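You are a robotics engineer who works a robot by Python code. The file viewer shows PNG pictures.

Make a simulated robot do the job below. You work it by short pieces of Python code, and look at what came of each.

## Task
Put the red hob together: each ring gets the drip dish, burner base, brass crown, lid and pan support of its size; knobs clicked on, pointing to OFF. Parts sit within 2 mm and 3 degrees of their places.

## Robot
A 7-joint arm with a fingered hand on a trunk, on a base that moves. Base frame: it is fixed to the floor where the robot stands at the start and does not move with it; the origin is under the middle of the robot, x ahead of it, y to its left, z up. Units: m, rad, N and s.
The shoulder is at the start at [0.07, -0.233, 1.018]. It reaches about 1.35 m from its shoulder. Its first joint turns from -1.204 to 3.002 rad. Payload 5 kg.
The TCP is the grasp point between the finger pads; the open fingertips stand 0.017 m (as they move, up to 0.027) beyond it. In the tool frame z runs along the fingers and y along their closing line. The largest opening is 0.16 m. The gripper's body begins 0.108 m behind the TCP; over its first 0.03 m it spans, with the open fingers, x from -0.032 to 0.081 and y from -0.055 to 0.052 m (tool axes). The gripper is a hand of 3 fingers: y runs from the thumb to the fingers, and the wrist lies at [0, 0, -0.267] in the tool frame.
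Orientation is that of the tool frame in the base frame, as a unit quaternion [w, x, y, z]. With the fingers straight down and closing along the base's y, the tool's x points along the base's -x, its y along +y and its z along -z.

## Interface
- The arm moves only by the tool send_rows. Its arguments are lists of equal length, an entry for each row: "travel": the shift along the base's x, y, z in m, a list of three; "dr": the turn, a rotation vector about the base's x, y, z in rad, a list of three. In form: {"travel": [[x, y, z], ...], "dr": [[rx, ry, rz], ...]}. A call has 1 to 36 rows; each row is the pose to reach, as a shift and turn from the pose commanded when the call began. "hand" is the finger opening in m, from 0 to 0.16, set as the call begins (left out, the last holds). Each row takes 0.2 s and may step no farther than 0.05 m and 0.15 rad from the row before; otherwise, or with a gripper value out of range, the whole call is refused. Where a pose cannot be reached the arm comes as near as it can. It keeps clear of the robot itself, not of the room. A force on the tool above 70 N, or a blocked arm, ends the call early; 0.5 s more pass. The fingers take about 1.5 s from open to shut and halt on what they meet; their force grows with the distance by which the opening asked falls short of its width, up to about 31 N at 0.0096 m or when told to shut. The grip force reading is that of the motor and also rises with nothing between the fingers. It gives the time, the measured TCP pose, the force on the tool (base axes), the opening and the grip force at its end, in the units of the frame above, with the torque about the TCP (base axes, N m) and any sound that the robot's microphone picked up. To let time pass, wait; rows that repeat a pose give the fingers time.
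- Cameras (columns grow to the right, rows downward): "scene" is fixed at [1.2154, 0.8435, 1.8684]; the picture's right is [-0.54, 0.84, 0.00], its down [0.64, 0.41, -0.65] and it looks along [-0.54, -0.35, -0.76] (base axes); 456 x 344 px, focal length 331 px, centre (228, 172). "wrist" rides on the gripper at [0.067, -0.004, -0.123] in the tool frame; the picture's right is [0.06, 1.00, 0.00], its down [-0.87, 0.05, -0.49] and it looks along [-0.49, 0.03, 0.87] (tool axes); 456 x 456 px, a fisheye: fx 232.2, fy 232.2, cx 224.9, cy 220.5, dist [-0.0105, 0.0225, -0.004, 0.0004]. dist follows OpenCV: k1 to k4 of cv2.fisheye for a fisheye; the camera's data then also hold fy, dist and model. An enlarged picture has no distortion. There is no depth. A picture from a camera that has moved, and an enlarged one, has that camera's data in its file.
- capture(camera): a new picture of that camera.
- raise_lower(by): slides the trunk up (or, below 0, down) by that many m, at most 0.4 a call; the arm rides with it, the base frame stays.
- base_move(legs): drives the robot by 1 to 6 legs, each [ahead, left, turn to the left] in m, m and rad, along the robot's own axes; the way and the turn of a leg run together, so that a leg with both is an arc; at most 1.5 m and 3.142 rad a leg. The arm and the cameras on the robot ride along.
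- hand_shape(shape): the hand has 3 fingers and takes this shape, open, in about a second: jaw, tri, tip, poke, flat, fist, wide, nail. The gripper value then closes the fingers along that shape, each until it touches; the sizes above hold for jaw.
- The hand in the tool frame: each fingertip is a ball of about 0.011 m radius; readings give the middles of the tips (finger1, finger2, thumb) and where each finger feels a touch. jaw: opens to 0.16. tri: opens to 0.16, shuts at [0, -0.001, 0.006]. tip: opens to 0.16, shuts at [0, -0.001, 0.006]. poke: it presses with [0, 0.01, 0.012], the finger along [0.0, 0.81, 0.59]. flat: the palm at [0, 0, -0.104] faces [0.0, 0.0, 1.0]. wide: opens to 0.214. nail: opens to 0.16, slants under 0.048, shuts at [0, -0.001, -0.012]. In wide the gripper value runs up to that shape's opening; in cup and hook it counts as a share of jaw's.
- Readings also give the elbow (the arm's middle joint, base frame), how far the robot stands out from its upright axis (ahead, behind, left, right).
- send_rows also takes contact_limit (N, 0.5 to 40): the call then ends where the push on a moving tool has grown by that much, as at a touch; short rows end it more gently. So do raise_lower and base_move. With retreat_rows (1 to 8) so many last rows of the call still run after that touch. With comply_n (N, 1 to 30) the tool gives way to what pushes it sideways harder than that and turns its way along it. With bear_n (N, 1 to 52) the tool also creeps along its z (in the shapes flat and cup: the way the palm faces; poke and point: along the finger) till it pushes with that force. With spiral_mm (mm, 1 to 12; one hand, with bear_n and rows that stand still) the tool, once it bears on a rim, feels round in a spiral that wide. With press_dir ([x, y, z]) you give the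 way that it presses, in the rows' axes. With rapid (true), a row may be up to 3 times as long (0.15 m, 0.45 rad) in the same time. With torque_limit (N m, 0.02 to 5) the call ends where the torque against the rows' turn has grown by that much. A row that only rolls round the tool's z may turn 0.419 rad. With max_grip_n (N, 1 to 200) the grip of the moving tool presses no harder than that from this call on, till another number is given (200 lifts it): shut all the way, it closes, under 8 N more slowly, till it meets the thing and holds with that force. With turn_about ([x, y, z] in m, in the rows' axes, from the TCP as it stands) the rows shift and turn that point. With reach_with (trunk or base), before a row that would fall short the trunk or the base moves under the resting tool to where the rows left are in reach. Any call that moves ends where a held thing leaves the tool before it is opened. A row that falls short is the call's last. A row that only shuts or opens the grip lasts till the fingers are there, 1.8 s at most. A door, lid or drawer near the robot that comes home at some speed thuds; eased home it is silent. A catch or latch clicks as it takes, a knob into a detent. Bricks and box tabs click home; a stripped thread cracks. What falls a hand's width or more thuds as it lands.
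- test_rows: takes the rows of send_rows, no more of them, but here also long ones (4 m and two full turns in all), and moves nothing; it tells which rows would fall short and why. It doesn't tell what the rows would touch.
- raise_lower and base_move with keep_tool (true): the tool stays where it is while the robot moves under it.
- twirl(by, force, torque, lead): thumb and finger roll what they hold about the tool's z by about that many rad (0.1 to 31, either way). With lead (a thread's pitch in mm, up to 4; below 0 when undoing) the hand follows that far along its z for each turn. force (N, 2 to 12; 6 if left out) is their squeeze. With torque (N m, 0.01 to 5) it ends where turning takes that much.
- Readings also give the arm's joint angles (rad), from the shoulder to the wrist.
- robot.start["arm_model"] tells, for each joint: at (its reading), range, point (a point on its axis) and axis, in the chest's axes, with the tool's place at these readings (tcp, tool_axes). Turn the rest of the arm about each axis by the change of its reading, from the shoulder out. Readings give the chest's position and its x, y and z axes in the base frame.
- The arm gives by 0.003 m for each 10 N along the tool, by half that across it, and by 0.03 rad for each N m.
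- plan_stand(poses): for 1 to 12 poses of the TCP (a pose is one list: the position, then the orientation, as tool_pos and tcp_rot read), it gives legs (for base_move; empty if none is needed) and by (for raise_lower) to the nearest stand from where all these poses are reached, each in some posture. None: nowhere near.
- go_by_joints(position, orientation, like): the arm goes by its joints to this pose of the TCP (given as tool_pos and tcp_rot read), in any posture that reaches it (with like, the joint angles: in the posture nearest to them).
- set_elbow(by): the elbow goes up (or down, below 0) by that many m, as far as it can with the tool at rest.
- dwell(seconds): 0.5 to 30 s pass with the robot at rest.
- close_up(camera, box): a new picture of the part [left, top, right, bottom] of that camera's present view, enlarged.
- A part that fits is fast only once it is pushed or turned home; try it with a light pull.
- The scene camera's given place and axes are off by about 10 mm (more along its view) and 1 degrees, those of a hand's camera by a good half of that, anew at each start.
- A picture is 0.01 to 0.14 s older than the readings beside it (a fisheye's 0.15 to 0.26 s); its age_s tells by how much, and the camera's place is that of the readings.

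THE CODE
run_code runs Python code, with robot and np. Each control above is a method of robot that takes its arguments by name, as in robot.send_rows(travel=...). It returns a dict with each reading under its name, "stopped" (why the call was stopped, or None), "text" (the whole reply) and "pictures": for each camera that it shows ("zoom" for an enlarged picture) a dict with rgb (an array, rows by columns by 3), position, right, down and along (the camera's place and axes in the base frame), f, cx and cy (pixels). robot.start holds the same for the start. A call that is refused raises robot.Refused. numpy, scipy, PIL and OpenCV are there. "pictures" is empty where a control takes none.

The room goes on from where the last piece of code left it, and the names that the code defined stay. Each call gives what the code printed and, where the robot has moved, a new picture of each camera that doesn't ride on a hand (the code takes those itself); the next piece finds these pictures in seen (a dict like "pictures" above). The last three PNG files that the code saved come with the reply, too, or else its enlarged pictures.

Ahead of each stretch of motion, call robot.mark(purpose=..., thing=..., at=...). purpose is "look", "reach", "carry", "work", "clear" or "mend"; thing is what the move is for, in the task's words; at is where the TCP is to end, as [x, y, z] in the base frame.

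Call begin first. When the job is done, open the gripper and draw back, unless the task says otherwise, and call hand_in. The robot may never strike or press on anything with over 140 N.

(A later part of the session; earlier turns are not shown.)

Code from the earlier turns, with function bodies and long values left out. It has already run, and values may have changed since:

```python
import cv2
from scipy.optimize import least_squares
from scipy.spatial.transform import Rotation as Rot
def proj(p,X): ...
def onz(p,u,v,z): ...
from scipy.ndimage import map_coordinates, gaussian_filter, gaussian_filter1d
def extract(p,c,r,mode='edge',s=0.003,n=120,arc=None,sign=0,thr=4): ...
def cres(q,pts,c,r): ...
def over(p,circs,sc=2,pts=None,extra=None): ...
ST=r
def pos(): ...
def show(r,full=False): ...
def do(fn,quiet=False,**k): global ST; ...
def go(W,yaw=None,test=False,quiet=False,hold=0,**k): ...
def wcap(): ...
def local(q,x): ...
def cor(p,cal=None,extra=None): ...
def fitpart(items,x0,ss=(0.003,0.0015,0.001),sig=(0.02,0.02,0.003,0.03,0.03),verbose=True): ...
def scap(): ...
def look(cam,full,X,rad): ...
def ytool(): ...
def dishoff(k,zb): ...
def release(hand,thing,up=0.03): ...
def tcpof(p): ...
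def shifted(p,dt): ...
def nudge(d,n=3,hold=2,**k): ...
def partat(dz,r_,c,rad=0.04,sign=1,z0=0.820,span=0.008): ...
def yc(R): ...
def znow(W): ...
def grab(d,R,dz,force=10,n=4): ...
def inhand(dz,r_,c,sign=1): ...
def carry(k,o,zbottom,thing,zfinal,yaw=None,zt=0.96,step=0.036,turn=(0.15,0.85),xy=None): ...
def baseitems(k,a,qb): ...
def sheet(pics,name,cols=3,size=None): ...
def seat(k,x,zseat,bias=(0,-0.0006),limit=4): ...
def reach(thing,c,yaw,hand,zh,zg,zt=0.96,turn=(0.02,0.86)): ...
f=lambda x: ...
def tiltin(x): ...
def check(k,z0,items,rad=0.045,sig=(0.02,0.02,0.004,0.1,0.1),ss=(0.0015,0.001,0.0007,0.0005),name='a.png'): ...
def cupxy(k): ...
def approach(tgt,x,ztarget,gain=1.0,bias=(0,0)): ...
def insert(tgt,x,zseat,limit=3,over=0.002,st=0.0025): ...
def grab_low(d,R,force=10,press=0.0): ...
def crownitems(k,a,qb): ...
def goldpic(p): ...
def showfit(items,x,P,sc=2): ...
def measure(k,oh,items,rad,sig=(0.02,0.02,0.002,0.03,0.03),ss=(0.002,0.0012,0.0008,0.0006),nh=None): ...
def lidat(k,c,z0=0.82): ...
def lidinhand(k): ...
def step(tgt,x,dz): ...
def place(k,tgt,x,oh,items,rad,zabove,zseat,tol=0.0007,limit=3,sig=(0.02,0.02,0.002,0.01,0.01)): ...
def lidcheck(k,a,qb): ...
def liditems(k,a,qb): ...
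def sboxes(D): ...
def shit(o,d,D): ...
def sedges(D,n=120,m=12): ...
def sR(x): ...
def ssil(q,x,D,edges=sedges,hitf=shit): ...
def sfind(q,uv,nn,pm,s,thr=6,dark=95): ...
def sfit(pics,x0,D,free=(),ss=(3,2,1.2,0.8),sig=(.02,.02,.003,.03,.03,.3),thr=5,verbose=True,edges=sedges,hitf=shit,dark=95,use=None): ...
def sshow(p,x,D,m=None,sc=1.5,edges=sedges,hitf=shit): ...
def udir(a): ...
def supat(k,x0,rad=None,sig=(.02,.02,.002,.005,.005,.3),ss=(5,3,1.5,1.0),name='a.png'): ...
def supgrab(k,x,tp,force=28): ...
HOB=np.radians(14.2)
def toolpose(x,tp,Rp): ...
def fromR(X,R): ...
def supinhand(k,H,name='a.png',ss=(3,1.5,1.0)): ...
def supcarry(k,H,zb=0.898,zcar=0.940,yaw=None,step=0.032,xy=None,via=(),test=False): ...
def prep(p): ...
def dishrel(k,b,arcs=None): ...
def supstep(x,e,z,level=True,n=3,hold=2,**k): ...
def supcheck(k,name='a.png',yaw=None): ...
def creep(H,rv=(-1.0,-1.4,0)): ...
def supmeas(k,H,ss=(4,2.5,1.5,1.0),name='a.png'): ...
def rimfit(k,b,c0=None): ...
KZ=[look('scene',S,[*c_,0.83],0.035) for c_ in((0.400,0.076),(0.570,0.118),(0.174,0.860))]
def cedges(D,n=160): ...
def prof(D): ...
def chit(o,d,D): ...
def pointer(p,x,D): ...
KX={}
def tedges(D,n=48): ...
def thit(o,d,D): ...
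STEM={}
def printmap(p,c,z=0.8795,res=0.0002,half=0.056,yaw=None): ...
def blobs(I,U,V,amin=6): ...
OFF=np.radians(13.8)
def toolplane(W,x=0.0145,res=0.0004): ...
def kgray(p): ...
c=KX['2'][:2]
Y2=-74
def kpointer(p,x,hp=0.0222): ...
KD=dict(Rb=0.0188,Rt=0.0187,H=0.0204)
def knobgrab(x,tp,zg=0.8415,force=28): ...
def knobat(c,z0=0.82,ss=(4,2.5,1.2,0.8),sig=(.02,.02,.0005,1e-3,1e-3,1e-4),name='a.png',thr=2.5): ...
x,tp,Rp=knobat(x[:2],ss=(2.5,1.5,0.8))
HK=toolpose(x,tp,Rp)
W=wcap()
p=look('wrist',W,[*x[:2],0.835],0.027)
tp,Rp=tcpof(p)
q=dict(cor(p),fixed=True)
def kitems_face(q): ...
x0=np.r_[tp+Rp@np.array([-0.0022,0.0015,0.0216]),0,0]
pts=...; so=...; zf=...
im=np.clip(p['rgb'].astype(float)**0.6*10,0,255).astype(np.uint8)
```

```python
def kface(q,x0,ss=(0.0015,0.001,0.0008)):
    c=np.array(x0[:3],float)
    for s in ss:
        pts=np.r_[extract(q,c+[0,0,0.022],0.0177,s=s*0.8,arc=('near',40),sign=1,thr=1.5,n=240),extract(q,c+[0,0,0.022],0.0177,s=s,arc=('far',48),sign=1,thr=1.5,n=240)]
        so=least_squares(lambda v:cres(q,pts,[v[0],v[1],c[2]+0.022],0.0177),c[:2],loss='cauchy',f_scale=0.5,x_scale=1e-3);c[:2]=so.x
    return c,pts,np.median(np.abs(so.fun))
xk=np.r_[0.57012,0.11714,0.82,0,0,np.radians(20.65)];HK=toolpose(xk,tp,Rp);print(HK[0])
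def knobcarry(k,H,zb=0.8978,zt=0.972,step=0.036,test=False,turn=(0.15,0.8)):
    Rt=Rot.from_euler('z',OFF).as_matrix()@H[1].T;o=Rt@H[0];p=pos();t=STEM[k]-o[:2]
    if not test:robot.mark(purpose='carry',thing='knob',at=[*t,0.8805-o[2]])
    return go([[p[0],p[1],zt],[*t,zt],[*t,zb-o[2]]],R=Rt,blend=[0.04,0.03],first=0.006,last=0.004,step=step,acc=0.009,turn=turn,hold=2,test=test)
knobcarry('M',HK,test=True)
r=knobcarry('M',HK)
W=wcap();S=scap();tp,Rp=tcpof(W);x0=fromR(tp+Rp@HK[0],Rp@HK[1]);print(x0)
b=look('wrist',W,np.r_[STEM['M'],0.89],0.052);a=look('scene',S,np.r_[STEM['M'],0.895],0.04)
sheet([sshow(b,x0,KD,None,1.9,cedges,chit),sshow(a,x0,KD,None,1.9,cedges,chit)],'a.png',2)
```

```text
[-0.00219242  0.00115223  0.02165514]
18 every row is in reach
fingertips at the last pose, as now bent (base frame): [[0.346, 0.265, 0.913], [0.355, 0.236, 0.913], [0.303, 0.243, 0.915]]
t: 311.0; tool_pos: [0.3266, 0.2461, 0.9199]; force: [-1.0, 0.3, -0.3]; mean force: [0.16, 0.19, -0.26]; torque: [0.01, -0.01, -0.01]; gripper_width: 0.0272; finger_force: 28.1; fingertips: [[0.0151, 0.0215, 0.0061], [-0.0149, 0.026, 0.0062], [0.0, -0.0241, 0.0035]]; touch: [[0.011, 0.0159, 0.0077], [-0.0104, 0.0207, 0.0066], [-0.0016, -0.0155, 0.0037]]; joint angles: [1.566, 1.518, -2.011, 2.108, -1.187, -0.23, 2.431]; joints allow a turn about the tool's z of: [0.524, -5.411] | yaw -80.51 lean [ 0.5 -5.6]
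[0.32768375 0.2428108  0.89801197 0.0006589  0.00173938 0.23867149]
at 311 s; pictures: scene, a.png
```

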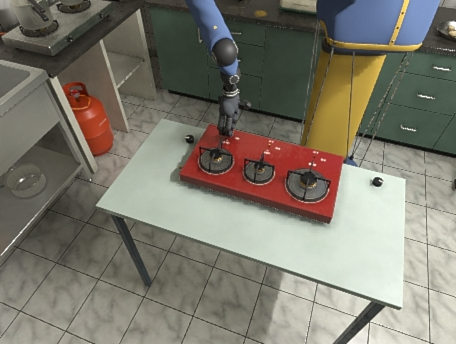

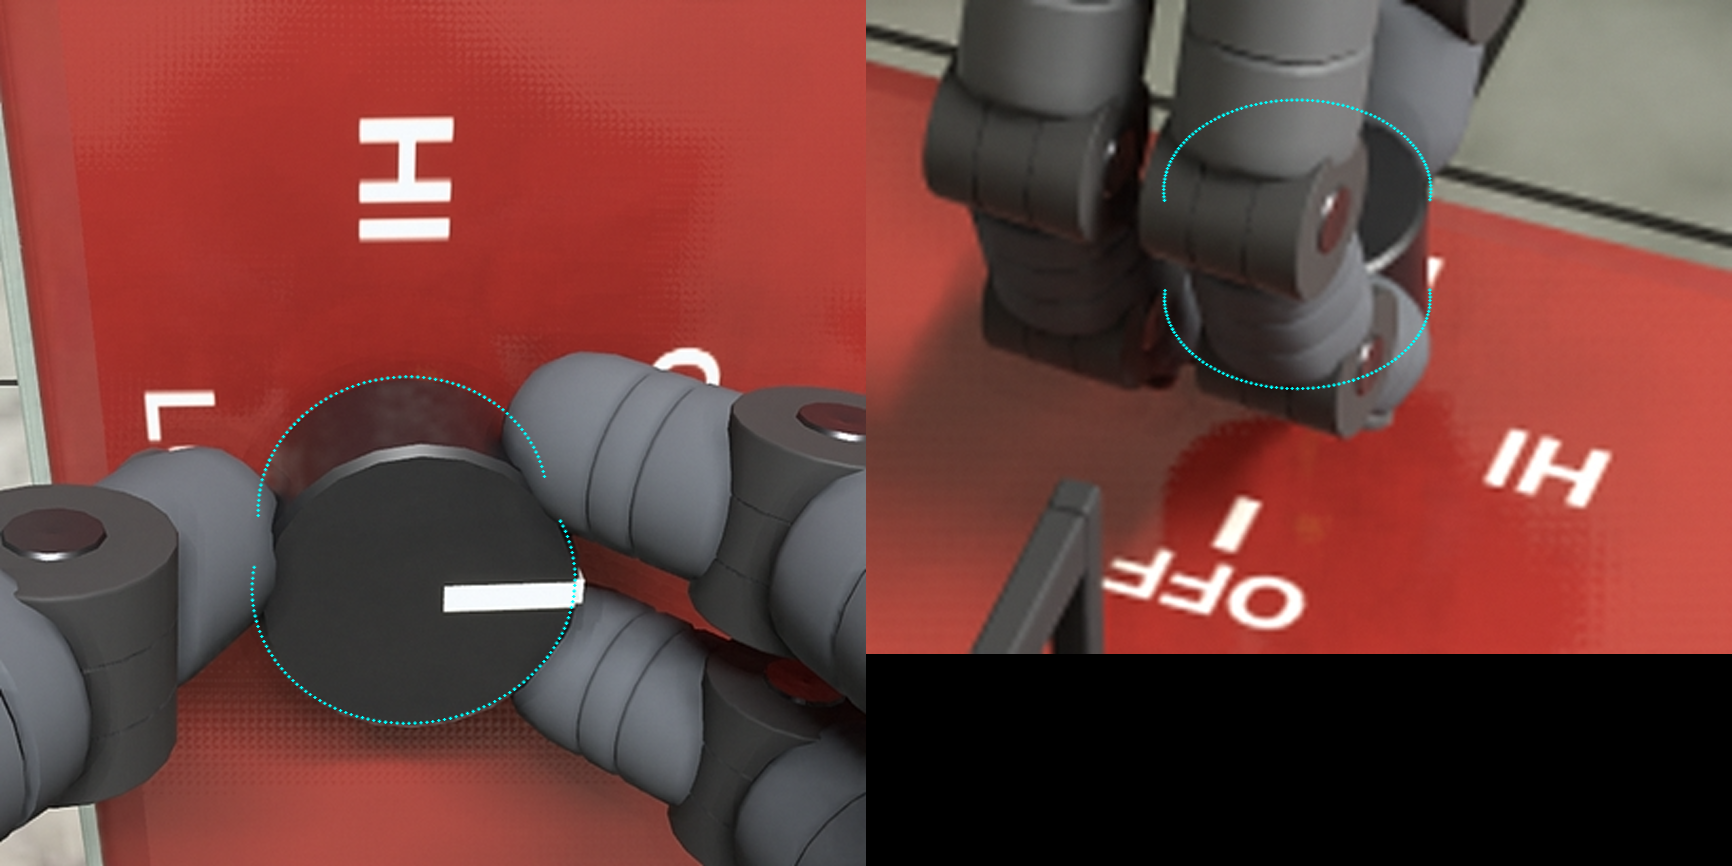

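```python
TPL={'O':(-30.83,-3.82,51,9.8,9.7),'L':(-32.04,7.27,30,9.9,7.2),'I':(0.43,31.17,27.5,11.7,2.6),'H':(0.47,40.0,62,11.9,11.0),'T':(26.1,-0.06,34,10.8,3.2),'O2':(39.45,9.55,51,10,9.8)}
def ploc(k,p,verbose=True):
    dt=np.zeros(3);q0=dict(cor(p),fixed=True)
    I,U,V=printmap(q0,STEM[k]);B=blobs(I,U,V)*[1e3,1e3,1,1e3,1e3];uv=[];X=[];nm=[]
    Rz=np.array([[np.cos(HOB),-np.sin(HOB)],[np.sin(HOB),np.cos(HOB)]])
    for n_,t in TPL.items():
        for bb in B:
            if np.hypot(bb[0]-t[0],bb[1]-t[1])<4.4 and abs(bb[3]-t[3])<0.9 and abs(bb[4]-t[4])<0.9:
                uv.append(proj(q0,np.r_[STEM[k]+Rz@bb[:2]*1e-3,0.8795]));X.append(np.r_[STEM[k]+Rz@np.array(t[:2])*1e-3,0.8795]);nm.append(n_)
    if not nm:print(B.round(1));raise ValueError('no labels')
    uv=np.array(uv);X=np.array(X)
    f=lambda d:np.r_[((onz(shifted(q0,d),uv[:,0],uv[:,1],0.8795)-X)[:,:2]/0.00015).ravel(),d[2]/0.0008,d[:2]/0.004]
    so=least_squares(f,dt,x_scale=1e-3)
    if verbose:print('ploc',nm,(so.x*1e3).round(2),'res mm',(so.fun[:-3]*0.15).round(2))
    return so.x
def knobmeas(k,H,name='a.png'):
    W=wcap();tp,Rp=tcpof(W);x0=fromR(tp+Rp@H[0],Rp@H[1])
    b=look('wrist',W,np.r_[STEM[k],0.885],0.056);dt=ploc(k,b);p=look('wrist',W,x0[:3]+[0,0,0.014],0.027);q=dict(shifted(p,dt));x0[:3]+=dt
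    qq=dict(q,rgb=np.repeat((p['rgb'].astype(float).max(2))[...,None],3,2),orig=p['rgb'])
    it=[(q,0.022,0.0177,dict(arc=('near',40),sign=1,thr=1.5,n=240)),(qq,0.0205,0.0189,dict(arc=('far',45),sign=1,thr=1.5,n=240)),(qq,0.0,0.0188,dict(arc=('near',50),sign=1,thr=1.5,n=240))]
    x,P=fitpart(it,x0[:5],ss=(0.0012,0.0008,0.0006),sig=(0.003,0.003,0.0001,0.01,0.01))
    a1,a2,I=pointer(q,np.r_[x,0],dict(Rt=0.019,H=0.022));x=np.r_[x,(a1+2*a2)/3]
    Hn=toolpose(x,tp+dt,Rp);print('in hand',(Hn[0]*1e3).round(1),'| to stem mm',((STEM[k]-x[:2])*1e3).round(2),'z',x[2].round(4),'| pointer-OFF',np.degrees(x[5]-OFF).round(2))
    sheet([over(local(q,x),[([0,0,0.022],0.0177),([0,0,0],0.0188)],1.9,np.concatenate(P)),cv2.resize(b['rgb'],None,fx=1.9,fy=1.9)],name,2)
    return Hn,x
HK2,xk=knobmeas('M',HK)
```

```text
ploc ['L', 'I'] [1.49 0.66 0.3 ] res mm [ 0.08 -0.01 -0.08  0.01]
fit [0.3292 0.2429 0.8976] tilt deg [1.5 1.4] n [48, 60, 66] med [0.32, 0.36, 0.26]
pointer: from centre 13.78, own axis 14.18, line off centre -0.07 mm
in hand [-2.8  1.  22.4] | to stem mm [0.45 1.47] z 0.8976 | pointer-OFF 0.25
at 311 s; pictures: a.png
```

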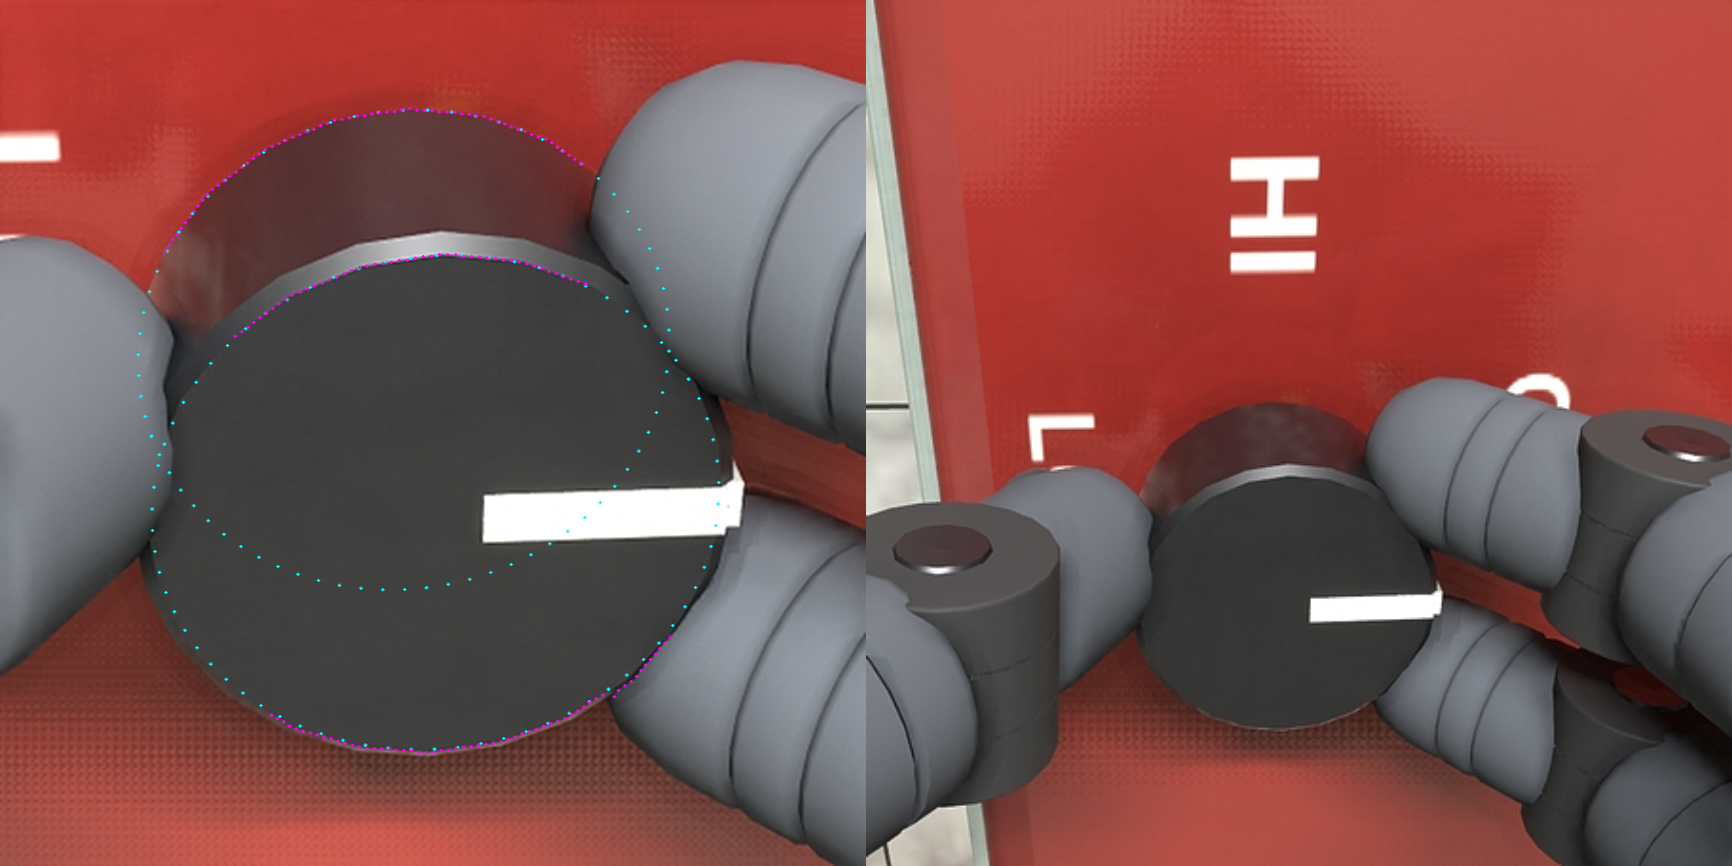

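```python
def knobmeas(k,H,name='a.png',loc=True):
    W=wcap();tp,Rp=tcpof(W);x0=fromR(tp+Rp@H[0],Rp@H[1])
    b=look('wrist',W,np.r_[STEM[k],0.885],0.056);dt=ploc(k,b);p=look('wrist',W,x0[:3]+[0,0,0.014],0.027);q=dict(shifted(p,dt));x0[:3]+=dt
    qq=dict(q,rgb=np.repeat((p['rgb'].astype(float).max(2))[...,None],3,2))
    ct,pt,e1=kface(q,x0);cb=x0[:3].copy()
    for s in(0.0012,0.0007):
        pb=extract(qq,cb,0.0188,s=s,arc=('near',60),sign=1,thr=1.5,n=240)
        so=least_squares(lambda v:cres(qq,pb,[*v,cb[2]],0.0188),cb[:2],loss='cauchy',f_scale=0.5,x_scale=1e-3);cb[:2]=so.x
    tl=(ct-cb)[:2]/0.022;x=np.r_[cb,tl,0]
    a1,a2,I=pointer(q,x,dict(Rt=0.019,H=0.022));x[5]=(a1+2*a2)/3
    print('top',ct.round(4),'bottom',cb.round(4),'med',e1.round(2),np.median(np.abs(so.fun)).round(2),'tilt',np.degrees(tl).round(1))
    print('in hand',(Rp.T@(cb-tp-dt)*1e3).round(1),'| to stem mm: bottom',((STEM[k]-cb[:2])*1e3).round(2),'top',((STEM[k]-ct[:2])*1e3).round(2),'| pointer-OFF',np.degrees(x[5]-OFF).round(2))
    sheet([over(q,[(ct+[0,0,0.022],0.0177),(cb,0.0188)],1.9,np.r_[pt,pb]),cv2.resize(b['rgb'],None,fx=1.9,fy=1.9)],name,2)
    return x,ct
xk,ct=knobmeas('M',HK)
```

```text
ploc ['L', 'I'] [1.55 0.64 0.22] res mm [ 0.06 -0.01 -0.06  0.01]
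pointer: from centre 15.90, own axis 14.93, line off centre 0.17 mm
top [0.3293 0.2435 0.8982] bottom [0.3292 0.2432 0.8982] med 0.63 0.33 tilt [0.3 0.6]
in hand [-2.4  1.1 21.7] | to stem mm: bottom [0.4  1.14] top [0.28 0.89] | pointer-OFF 1.45
at 311 s; pictures: a.png
```

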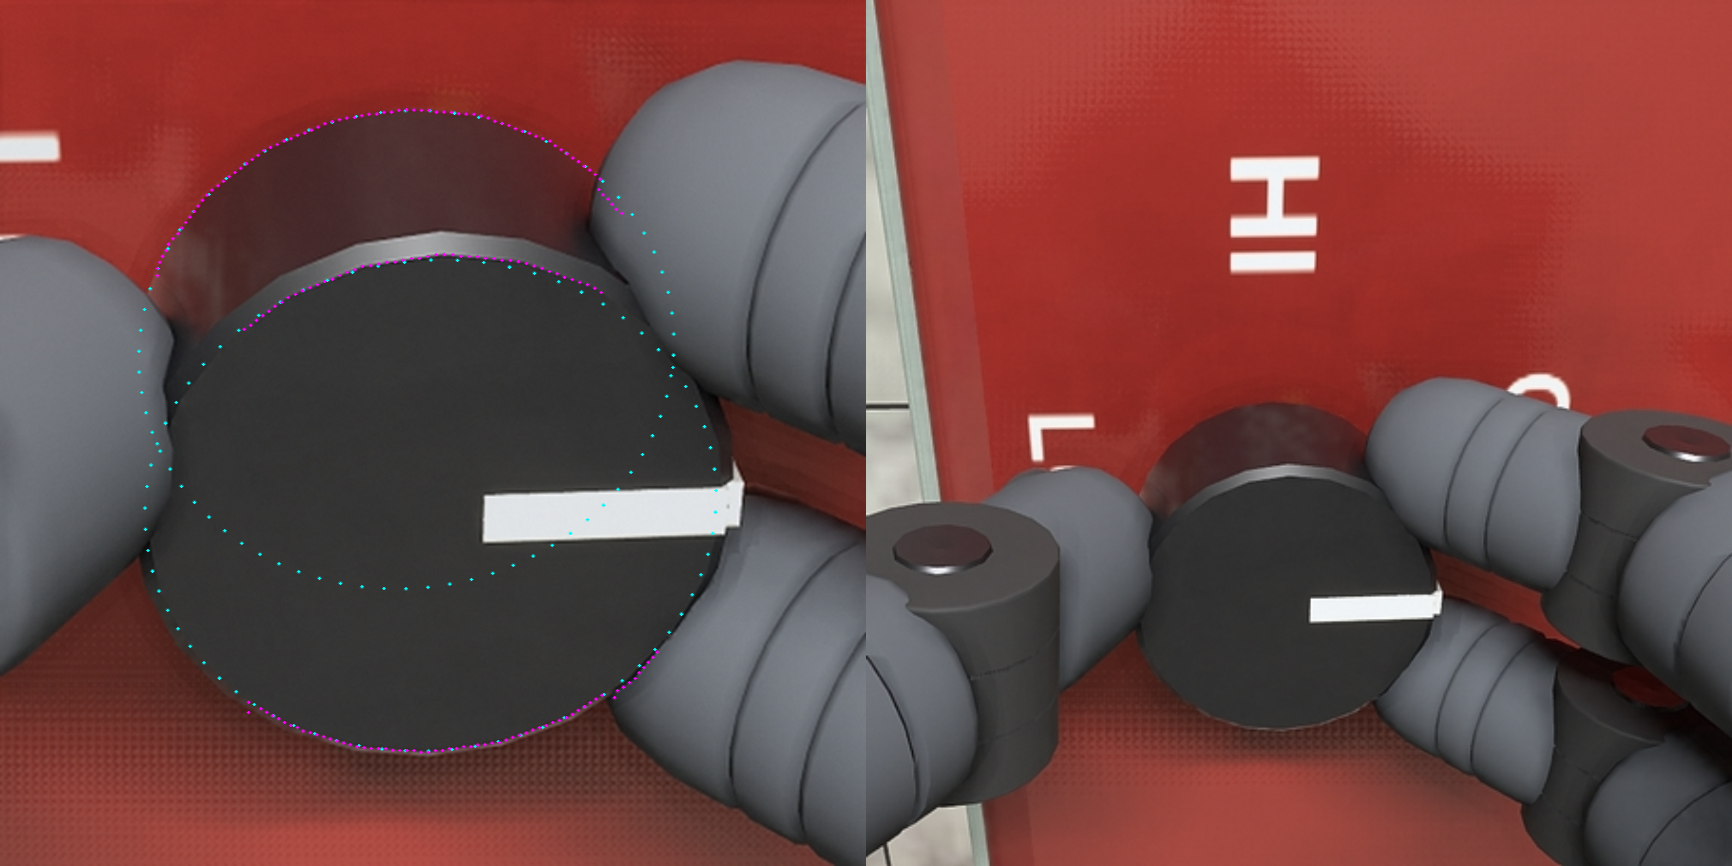

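```python
robot.mark(purpose='carry',thing='knob',at=[*(pos()[:2]+[0.0003,0.0012]),0.902])
z0=pos()[2];zb0=xk[2]
dzs=[0.001,0.0025,0.005,0.008,0.011,0.0135,0.0155,0.0175,0.019]
T=[[0.0002*min(1,(i+1)/1.5),0.0012*min(1,(i+1)/1.5),-z] for i,z in enumerate(dzs)]
r=do('send_rows',travel=T,dr=[[0,0,-0.008*min(1,(i+1)/2)] for i in range(len(T))],contact_limit=4)
print(r['text'][-400:])
print('sank',z0-pos()[2],'bottom at',zb0-(z0-pos()[2]))
xk,ct=knobmeas('M',HK)
```

```text
t: 313.5; tool_pos: [0.3275, 0.2493, 0.9029]; force: [-1.3, 1.2, -2.6]; torque: [0.04, -0.09, 0.01]; gripper_width: 0.0268; finger_force: 27.6; fingertips: [[0.0151, 0.0215, 0.0061], [-0.0151, 0.0253, 0.0054], [-0.0003, -0.0254, 0.0052]]; touch: [[0.0107, 0.0145, 0.007], [-0.0109, 0.0188, 0.0066], [-0.0026, -0.0164, 0.0061]]; joint angles: [1.532, 1.504, -2.021, 2.089, -1.143, -0.246, 2.429]; joints allow a turn about the tool's z of: [0.524, -5.411]; heard: snap; stopped in row 9: the force on the tool changed by as much as was asked; the commanded pose now lies on the row's line, as far along as the tool got | yaw -81.24 lean [ 3.  -2.6]
 up): [-0.855, 0.085]
robot x, y, heading: [-0.3485, 0.5499, 0.475]
stands out: [0.542, 0.28, 0.28, 0.885]
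chest position: [-0.3423, 0.5433, 1.4644]
chest axes: [[0.8875, 0.4608, -0.0022], [-0.4608, 0.8875, 0.0062], [0.0048, -0.0045, 1.0]]
heard: snap
stopped in row 9: the force on the tool changed by as much as was asked; the commanded pose now lies on the row's line, as far along as the tool got
sank 0.017000000000000015 bottom at 0.881232827559814
ploc ['I'] [0.49 0.07 0.  ] res mm [-0. -0.]
pointer: from centre 13.84, own axis 13.65, line off centre 0.04 mm
top [0.3296 0.2447 0.8799] bottom [0.3296 0.2444 0.8799] med 0.4 0.39 tilt [-0.   0.7]
in hand [-2.2  0.7 21.7] | to stem mm: bottom [-0.01 -0.09] top [ 0.01 -0.37] | pointer-OFF -0.09
at 313 s; pictures: scene, a.png
```

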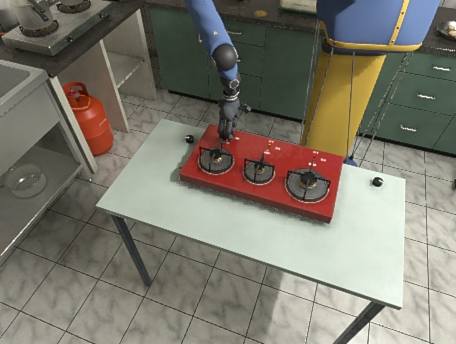

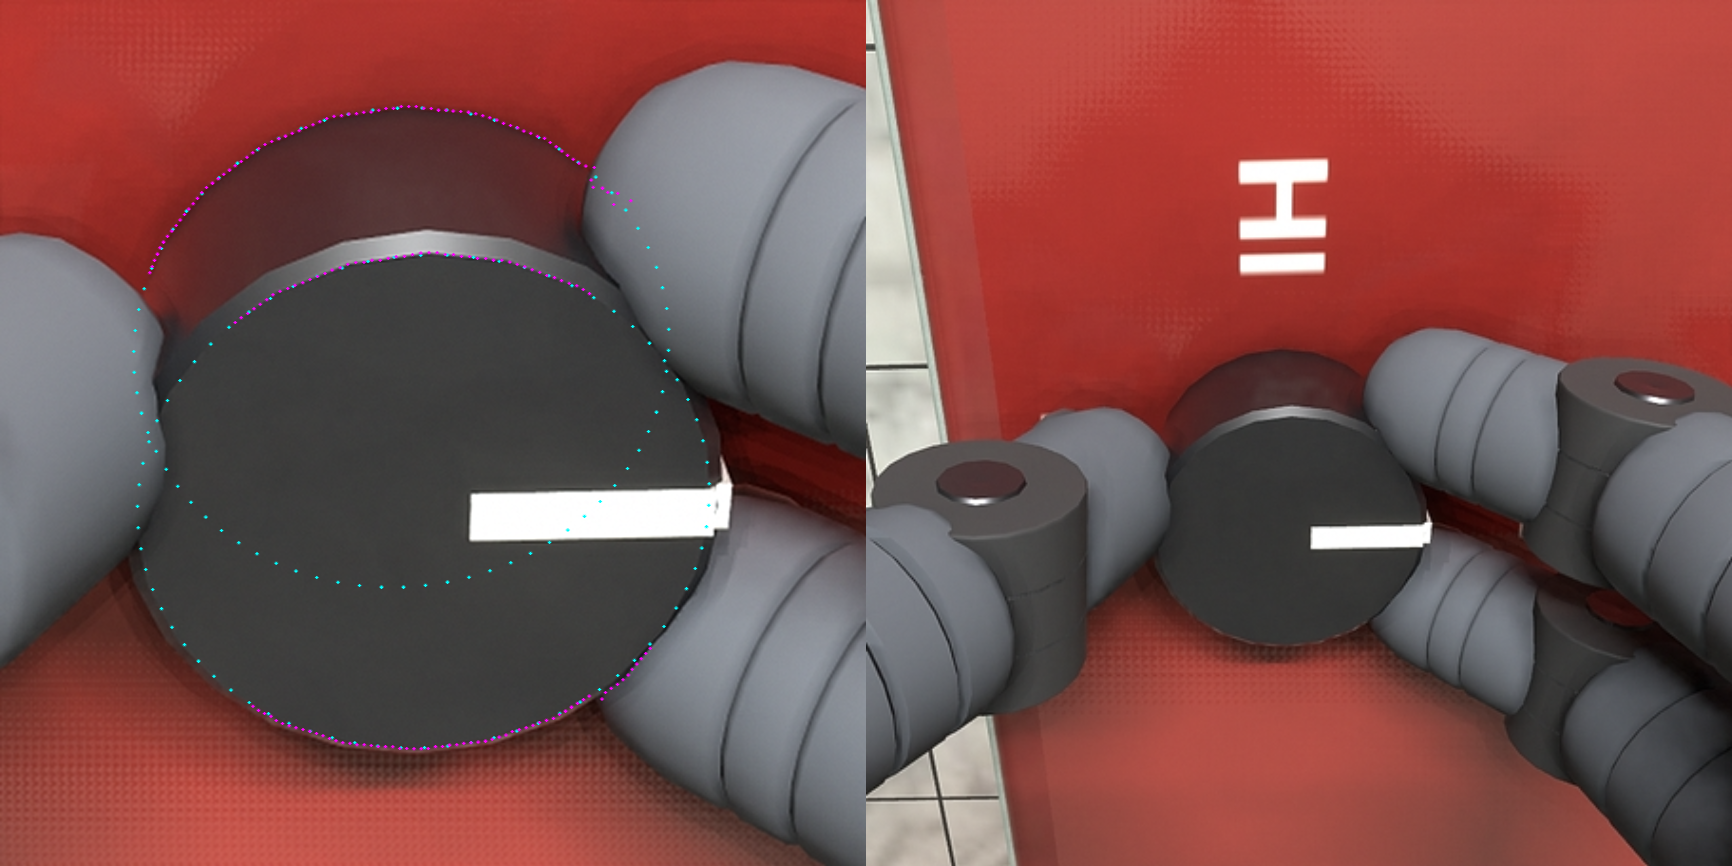

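```python
robot.mark(purpose='work',thing='knob',at=[*pos()[:2],pos()[2]+0.001])
z0=pos()[2]
r=do('send_rows',travel=[[0,0,0.0006],[0,0,0.001],[0,0,0.001],[0,0,0.001]],dr=[[0,0,0]]*4)
print('rose',pos()[2]-z0)
```

```text
t: 314.3; tool_pos: [0.3275, 0.2493, 0.903]; force: [-1.5, 1.7, -5.1]; mean force: [-0.96, 0.92, -3.98]; torque: [0.04, -0.05, -0.02]; gripper_width: 0.0267; finger_force: 28.3; fingertips: [[0.0151, 0.0215, 0.0061], [-0.0151, 0.0253, 0.0054], [-0.0003, -0.0254, 0.0052]]; touch: [[0.0111, 0.0147, 0.0071], [-0.0113, 0.0187, 0.0061], [-0.0012, -0.0166, 0.0054]]; joint angles: [1.532, 1.504, -2.021, 2.089, -1.143, -0.246, 2.429]; joints allow a turn about the tool's z of: [0.524, -5.411] | yaw -81.08 lean [ 1.5 -1.3]
rose 9.999999999998899e-05
at 314 s; pictures: scene
```

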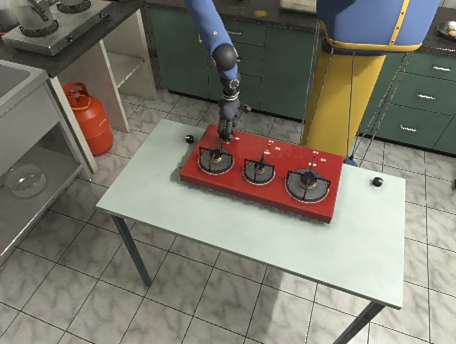

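```python
release(0.05,'knob',up=0.03);show(ST)
def knobcheck(k,name='a.png'):
    W=wcap();b=look('wrist',W,np.r_[STEM[k],0.885],0.056);dt=ploc(k,b);x0=np.r_[STEM[k],0.8797,0,0,0]
    p=look('wrist',W,x0[:3]-dt+[0,0,0.014],0.029);q=shifted(p,dt);ct,pt,e1=kface(q,x0)
    a1,a2,I=pointer(q,np.r_[ct,0,0,0],dict(Rt=0.019,H=0.022))
    print('top off stem',((ct[:2]-STEM[k])*1e3).round(2),'med',e1.round(2),'pointer-OFF',np.degrees([a1-OFF,a2-OFF]).round(2))
    sheet([over(q,[(ct+[0,0,0.022],0.0177),(x0[:3],0.0188)],1.9,pt),cv2.resize(b['rgb'],None,fx=1.9,fy=1.9)],name,2)
knobcheck('M')
```

```text
t: 317.6; tool_pos: [0.3268, 0.2478, 0.9341]; force: [-0.5, 0.0, -0.3]; torque: [0.02, -0.02, 0.0]; gripper_width: 0.0497; finger_force: 0.1; fingertips: [[0.0152, 0.036, 0.0054], [-0.0149, 0.0359, 0.0071], [0.0002, -0.0372, 0.004]]; joint angles: [1.56, 1.525, -1.972, 2.121, -1.218, -0.218, 2.452]; joints allow a turn about the tool's z of: [0.524, -5.411] | yaw -81.08 lean [-1.1 -4.3]
ploc ['O', 'L', 'I', 'T', 'O2'] [0.06 0.59 0.44] res mm [ 0.08 -0.2   0.05 -0.19  0.08  0.12  0.39 -0.15 -0.61  0.42]
pointer: from centre 12.46, own axis 13.57, line off centre -0.19 mm
top off stem [0.14 0.26] med 0.48 pointer-OFF [-1.34 -0.23]
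at 318 s; pictures: scene, a.png
```

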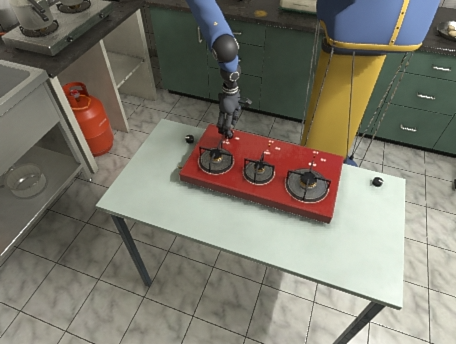

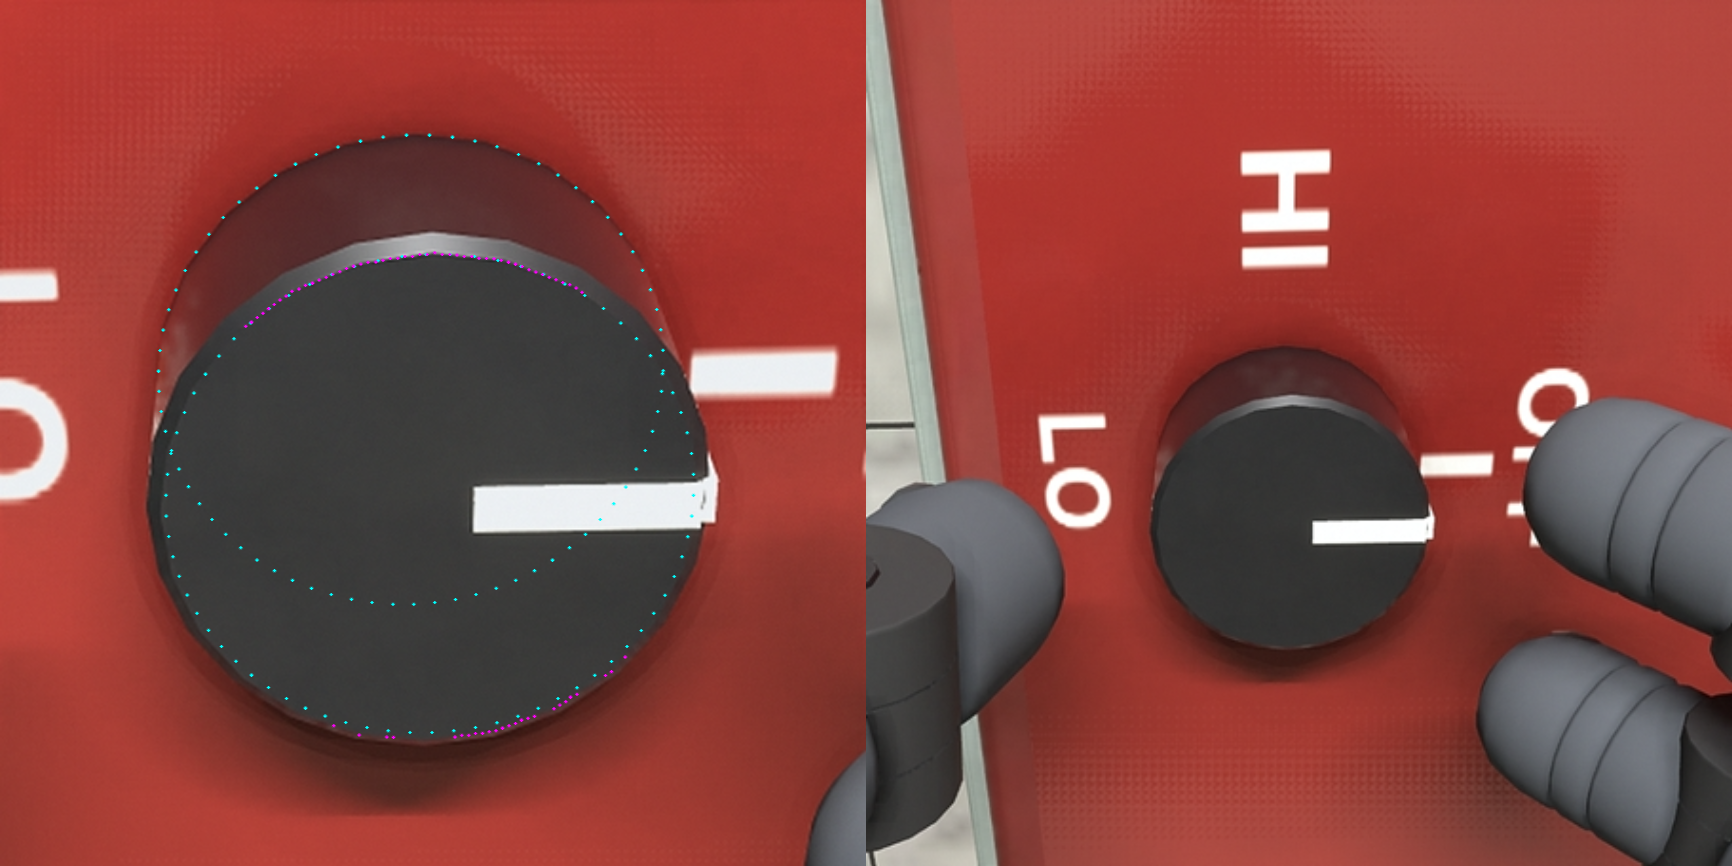

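```python
S=scap();z=look('scene',S,[0.400,0.076,0.83],0.035)
x,D,M=sfit([z],[0.400,0.076,0.82,0,0,0],dict(Rb=0.01895,Rt=0.0188,H=0.0204),ss=(4,2,1),sig=(.02,.02,1e-5,1e-4,1e-4,1e-4),edges=cedges,hitf=chit,dark=110,thr=3)
a1,a2,I=kpointer(z,x,0.022);KX['1']=np.r_[x[:5],a2]
c=KX['1'][:2];Y1=-64
r=reach('knob',c,Y1,0.056,0.866,0.8415,zt=0.94,turn=(0.1,0.8))
def knobtab(c,name='a.png'):
    W=wcap();p=look('wrist',W,[*c,0.833],0.03);tp,Rp=tcpof(p);q=dict(cor(p),fixed=True)
    x,D,M=sfit([kgray(p)],[*c,0.82,0,0,0],KD,ss=(4,2.5,1.2),sig=(.02,.02,1e-5,1e-4,1e-4,1e-4),edges=cedges,hitf=chit,dark=110,thr=2.5,use=lambda qi,K:K==1)
    ct,pt,e=kface(q,x,ss=(0.001,0.0008));a1,a2,I=pointer(q,np.r_[ct,0,0,0],dict(Rt=0.019,H=0.022));x=np.r_[ct,0,0,a2]
    print('face',ct.round(4),'med',e.round(2),'offset from tcp',((x[:3]-tp)*1e3).round(1),'tool',(Rp.T@(x[:3]-tp)*1e3).round(1))
    sheet([over(q,[(ct+[0,0,0.022],0.0177),(ct,0.0188)],1.5,pt),W['rgb']],name,2);return x,tp,Rp
x,tp,Rp=knobtab(c)
```

```text
sfit [0.3998 0.0772 0.82  ] tilt [0. 0.] yaw 0.0 n [148] med [0.31] {}
pointer: from centre -45.78, own axis -46.53, line off centre 0.16 mm
t: 320.1; tool_pos: [0.4014, 0.0762, 0.865]; force: [0.1, 0.1, -0.3]; torque: [0.02, 0.0, 0.03]; gripper_width: 0.0549; finger_force: 0.1; fingertips: [[0.0155, 0.038, 0.0065], [-0.0147, 0.0389, 0.007], [0.0002, -0.0403, 0.0051]]; joint angles: [1.456, 1.613, -1.988, 1.763, -1.045, -0.099, 1.721]; joints allow a turn about the tool's z of: [1.222, -4.712] | yaw -64.01 lean [-1.1 -1.7]
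sfit [0.3994 0.0765 0.82  ] tilt [-0. -0.] yaw 0.0 n [96] med [1.02] {}
pointer: from centre -47.27, own axis -47.21, line off centre -0.01 mm
face [0.3993 0.0764 0.82  ] med 0.59 offset from tcp [ -2.5   2.5 -44.6] tool [ 3.3 -1.2 44.6]
at 320 s; pictures: scene, a.png
```

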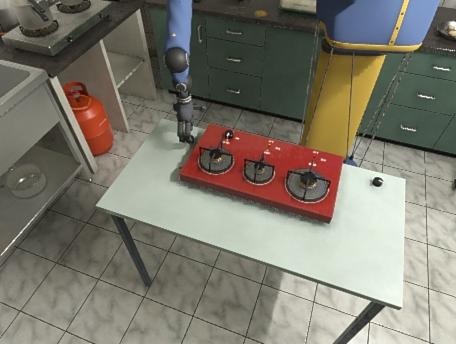

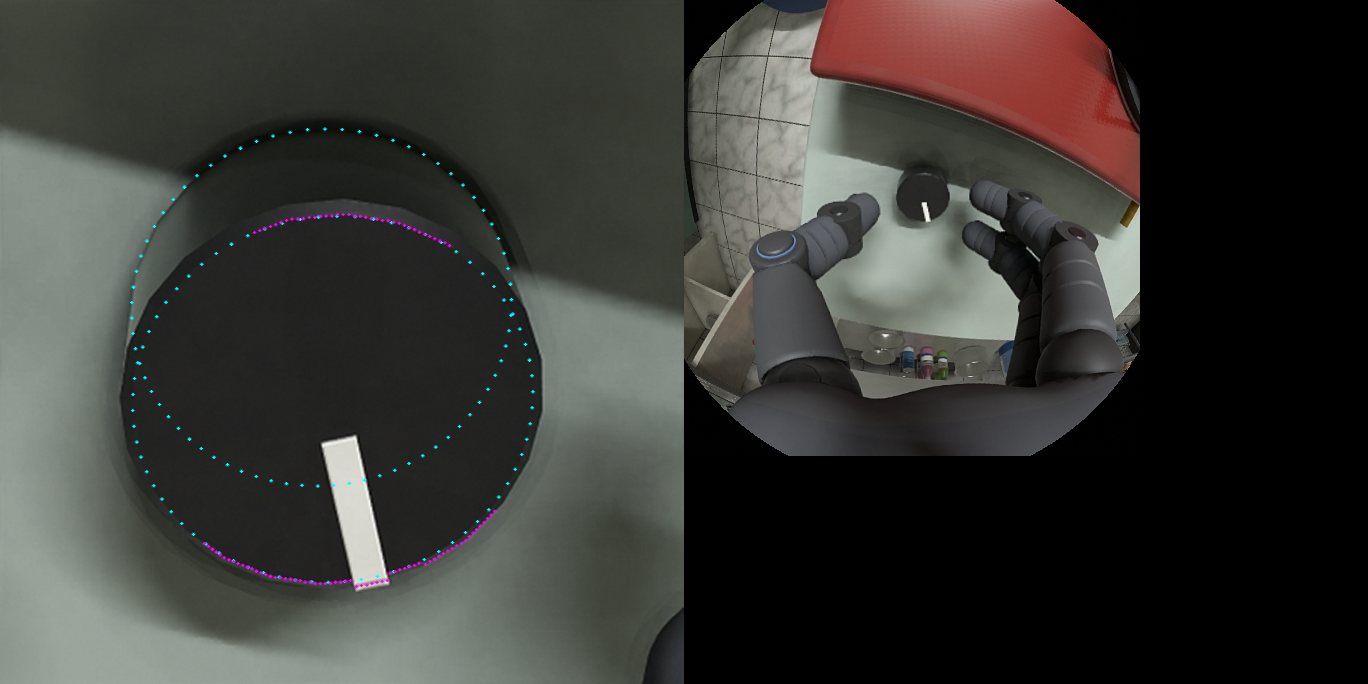

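```python
xx=x.copy();xx[:2]=tp[:2]+0.7*(x[:2]-tp[:2])
r=knobgrab(xx,tp)
W=wcap();tp,Rp=tcpof(W)
x,tp,Rp=knobtab((tp+Rp@[0,0.0012,0])[:2])
HK=toolpose(x,tp,Rp)
```

```text
at [0.398  0.0779 0.8414] [-0.6, 0.3, -0.9] None
t: 322.6; tool_pos: [0.3977, 0.0777, 0.8413]; force: [-0.9, -0.7, 0.5]; mean force: [0.27, 0.03, 0.14]; torque: [0.0, 0.01, 0.0]; gripper_width: 0.0303; finger_force: 19.9; fingertips: [[0.015, 0.0235, 0.0047], [-0.0154, 0.0256, 0.0063], [0.0004, -0.0242, 0.0036]]; touch: [[0.0114, 0.018, 0.0053], [-0.0107, 0.0186, 0.0072], [-0.0002, -0.015, 0.0041]]; joint angles: [1.419, 1.588, -2.009, 1.747, -0.988, -0.101, 1.726]; joints allow a turn about the tool's z of: [1.222, -4.712] | yaw -64.01 lean [-1.1 -1.7]
sfit [0.4016 0.0784 0.82  ] tilt [0. 0.] yaw 0.0 n [86] med [0.86] {}
pointer: from centre -46.32, own axis -47.35, line off centre 0.18 mm
face [0.4015 0.0784 0.82  ] med 0.88 offset from tcp [  2.3   1.  -21. ] tool [-0.1  2.4 21. ]
at 323 s; pictures: scene, a.png
```

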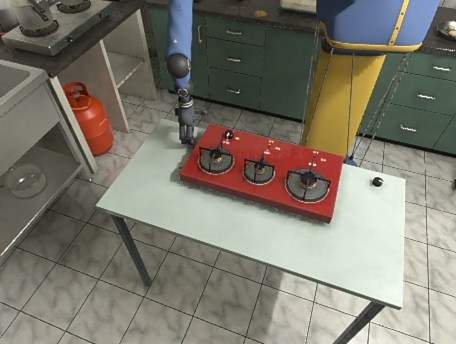

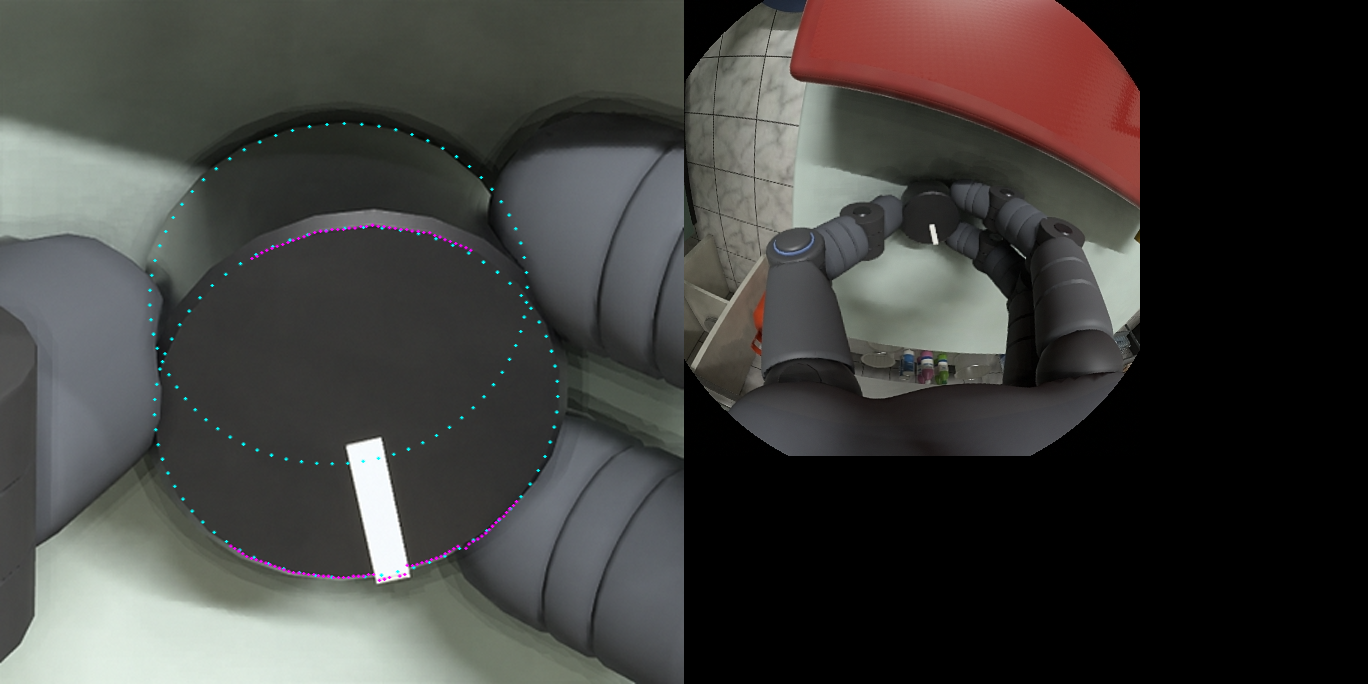

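```python
TPL['H']=(0.47,40.0,62,11.9,11.0)
r=knobcarry('S',HK,zt=0.952,turn=(0.22,0.82))
xk,ct=knobmeas('S',HK)
```

```text
t: 326.7; tool_pos: [0.2863, 0.4174, 0.9197]; force: [-1.1, -0.9, -0.1]; mean force: [0.34, -0.17, -0.54]; torque: [-0.01, 0.01, -0.01]; gripper_width: 0.0289; finger_force: 20.0; fingertips: [[0.0153, 0.0236, 0.0064], [-0.0151, 0.0242, 0.0057], [0.0004, -0.0242, 0.0036]]; touch: [[0.0103, 0.0172, 0.0054], [-0.0101, 0.0187, 0.0073], [-0.001, -0.0146, 0.004]]; joint angles: [1.513, 1.218, -1.977, 2.217, -1.201, -0.288, 1.477]; joints allow a turn about the tool's z of: [1.396, -4.363] | yaw -2.75 lean [-1.8  8. ]
ploc ['O', 'L'] [-0.8   1.17  0.12] res mm [-0.01  0.07  0.01 -0.07]
pointer: from centre 13.03, own axis 13.76, line off centre -0.13 mm
top [0.2867 0.4205 0.8986] bottom [0.2862 0.4196 0.8986] med 1.52 1.23 tilt [1.2 2.2]
in hand [ 0.3  1.1 21. ] | to stem mm: bottom [ 0.46 -0.44] top [-0.01 -1.29] | pointer-OFF -0.29
at 327 s; pictures: scene, a.png
```

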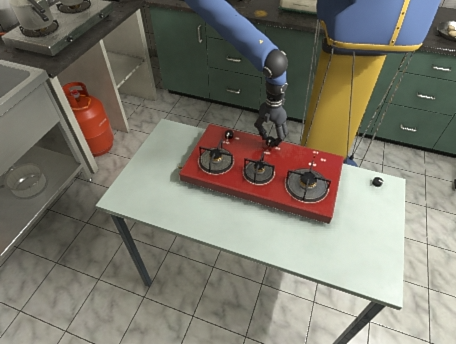

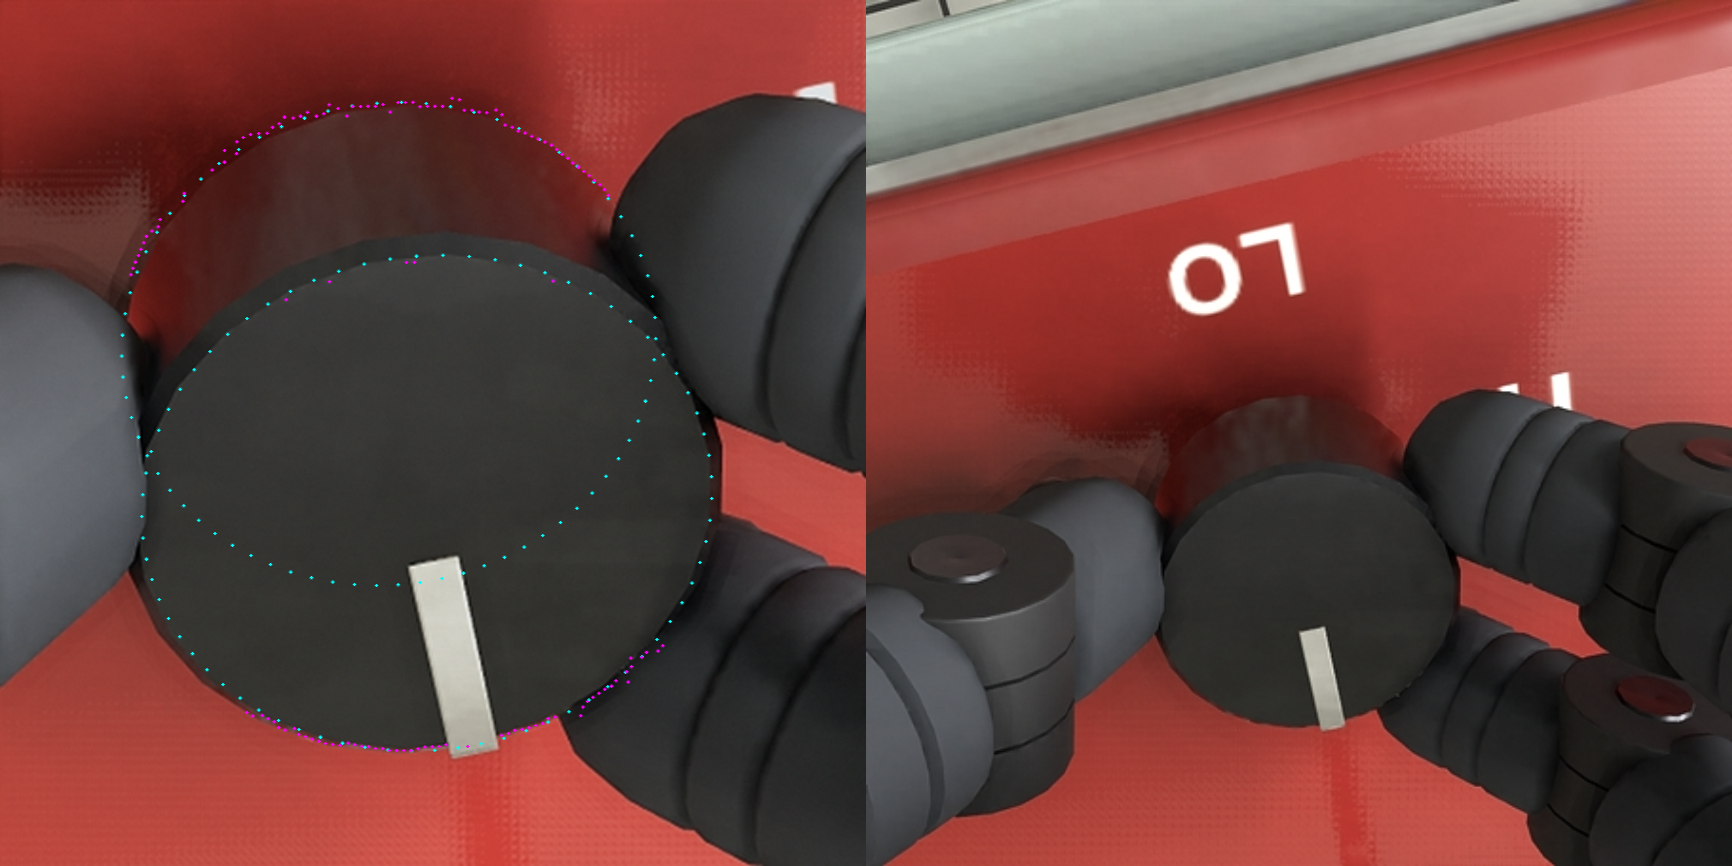

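```python
def knobscene(k,x0,name='a.png'):
    S=scap();a=look('scene',S,x0[:3]+[0,0,0.005],0.035);q=dict(cor(a),fixed=True);I=a['rgb'].astype(float);q['_g']=gaussian_filter(I.max(2),0.8)
    x,D,M=sfit([q],np.r_[x0[:3],0,0,0],dict(Rb=0.0189,Rt=0.0188,H=0.0206),ss=(2,1.2,0.8),sig=(.02,.02,1e-5,.02,.02,1e-4),edges=cedges,hitf=chit,dark=130,thr=3)
    print('scene: to stem',((STEM[k]-x[:2])*1e3).round(2));a1,a2,I=kpointer(a,x,0.0223)
    sheet([sshow(a,x,D,M[0],1.9,cedges,chit),cv2.resize(a['rgb'],None,fx=1.9,fy=1.9)],name,2);return x
xs=knobscene('S',np.r_[ct[:2],0.8984])
```

```text
sfit [0.285  0.419  0.8984] tilt [1.15 1.4 ] yaw 0.0 n [111] med [0.32] {}
scene: to stem [1.62 0.17]
pointer: from centre 14.39, own axis 13.98, line off centre 0.08 mm
at 327 s; pictures: a.png
```

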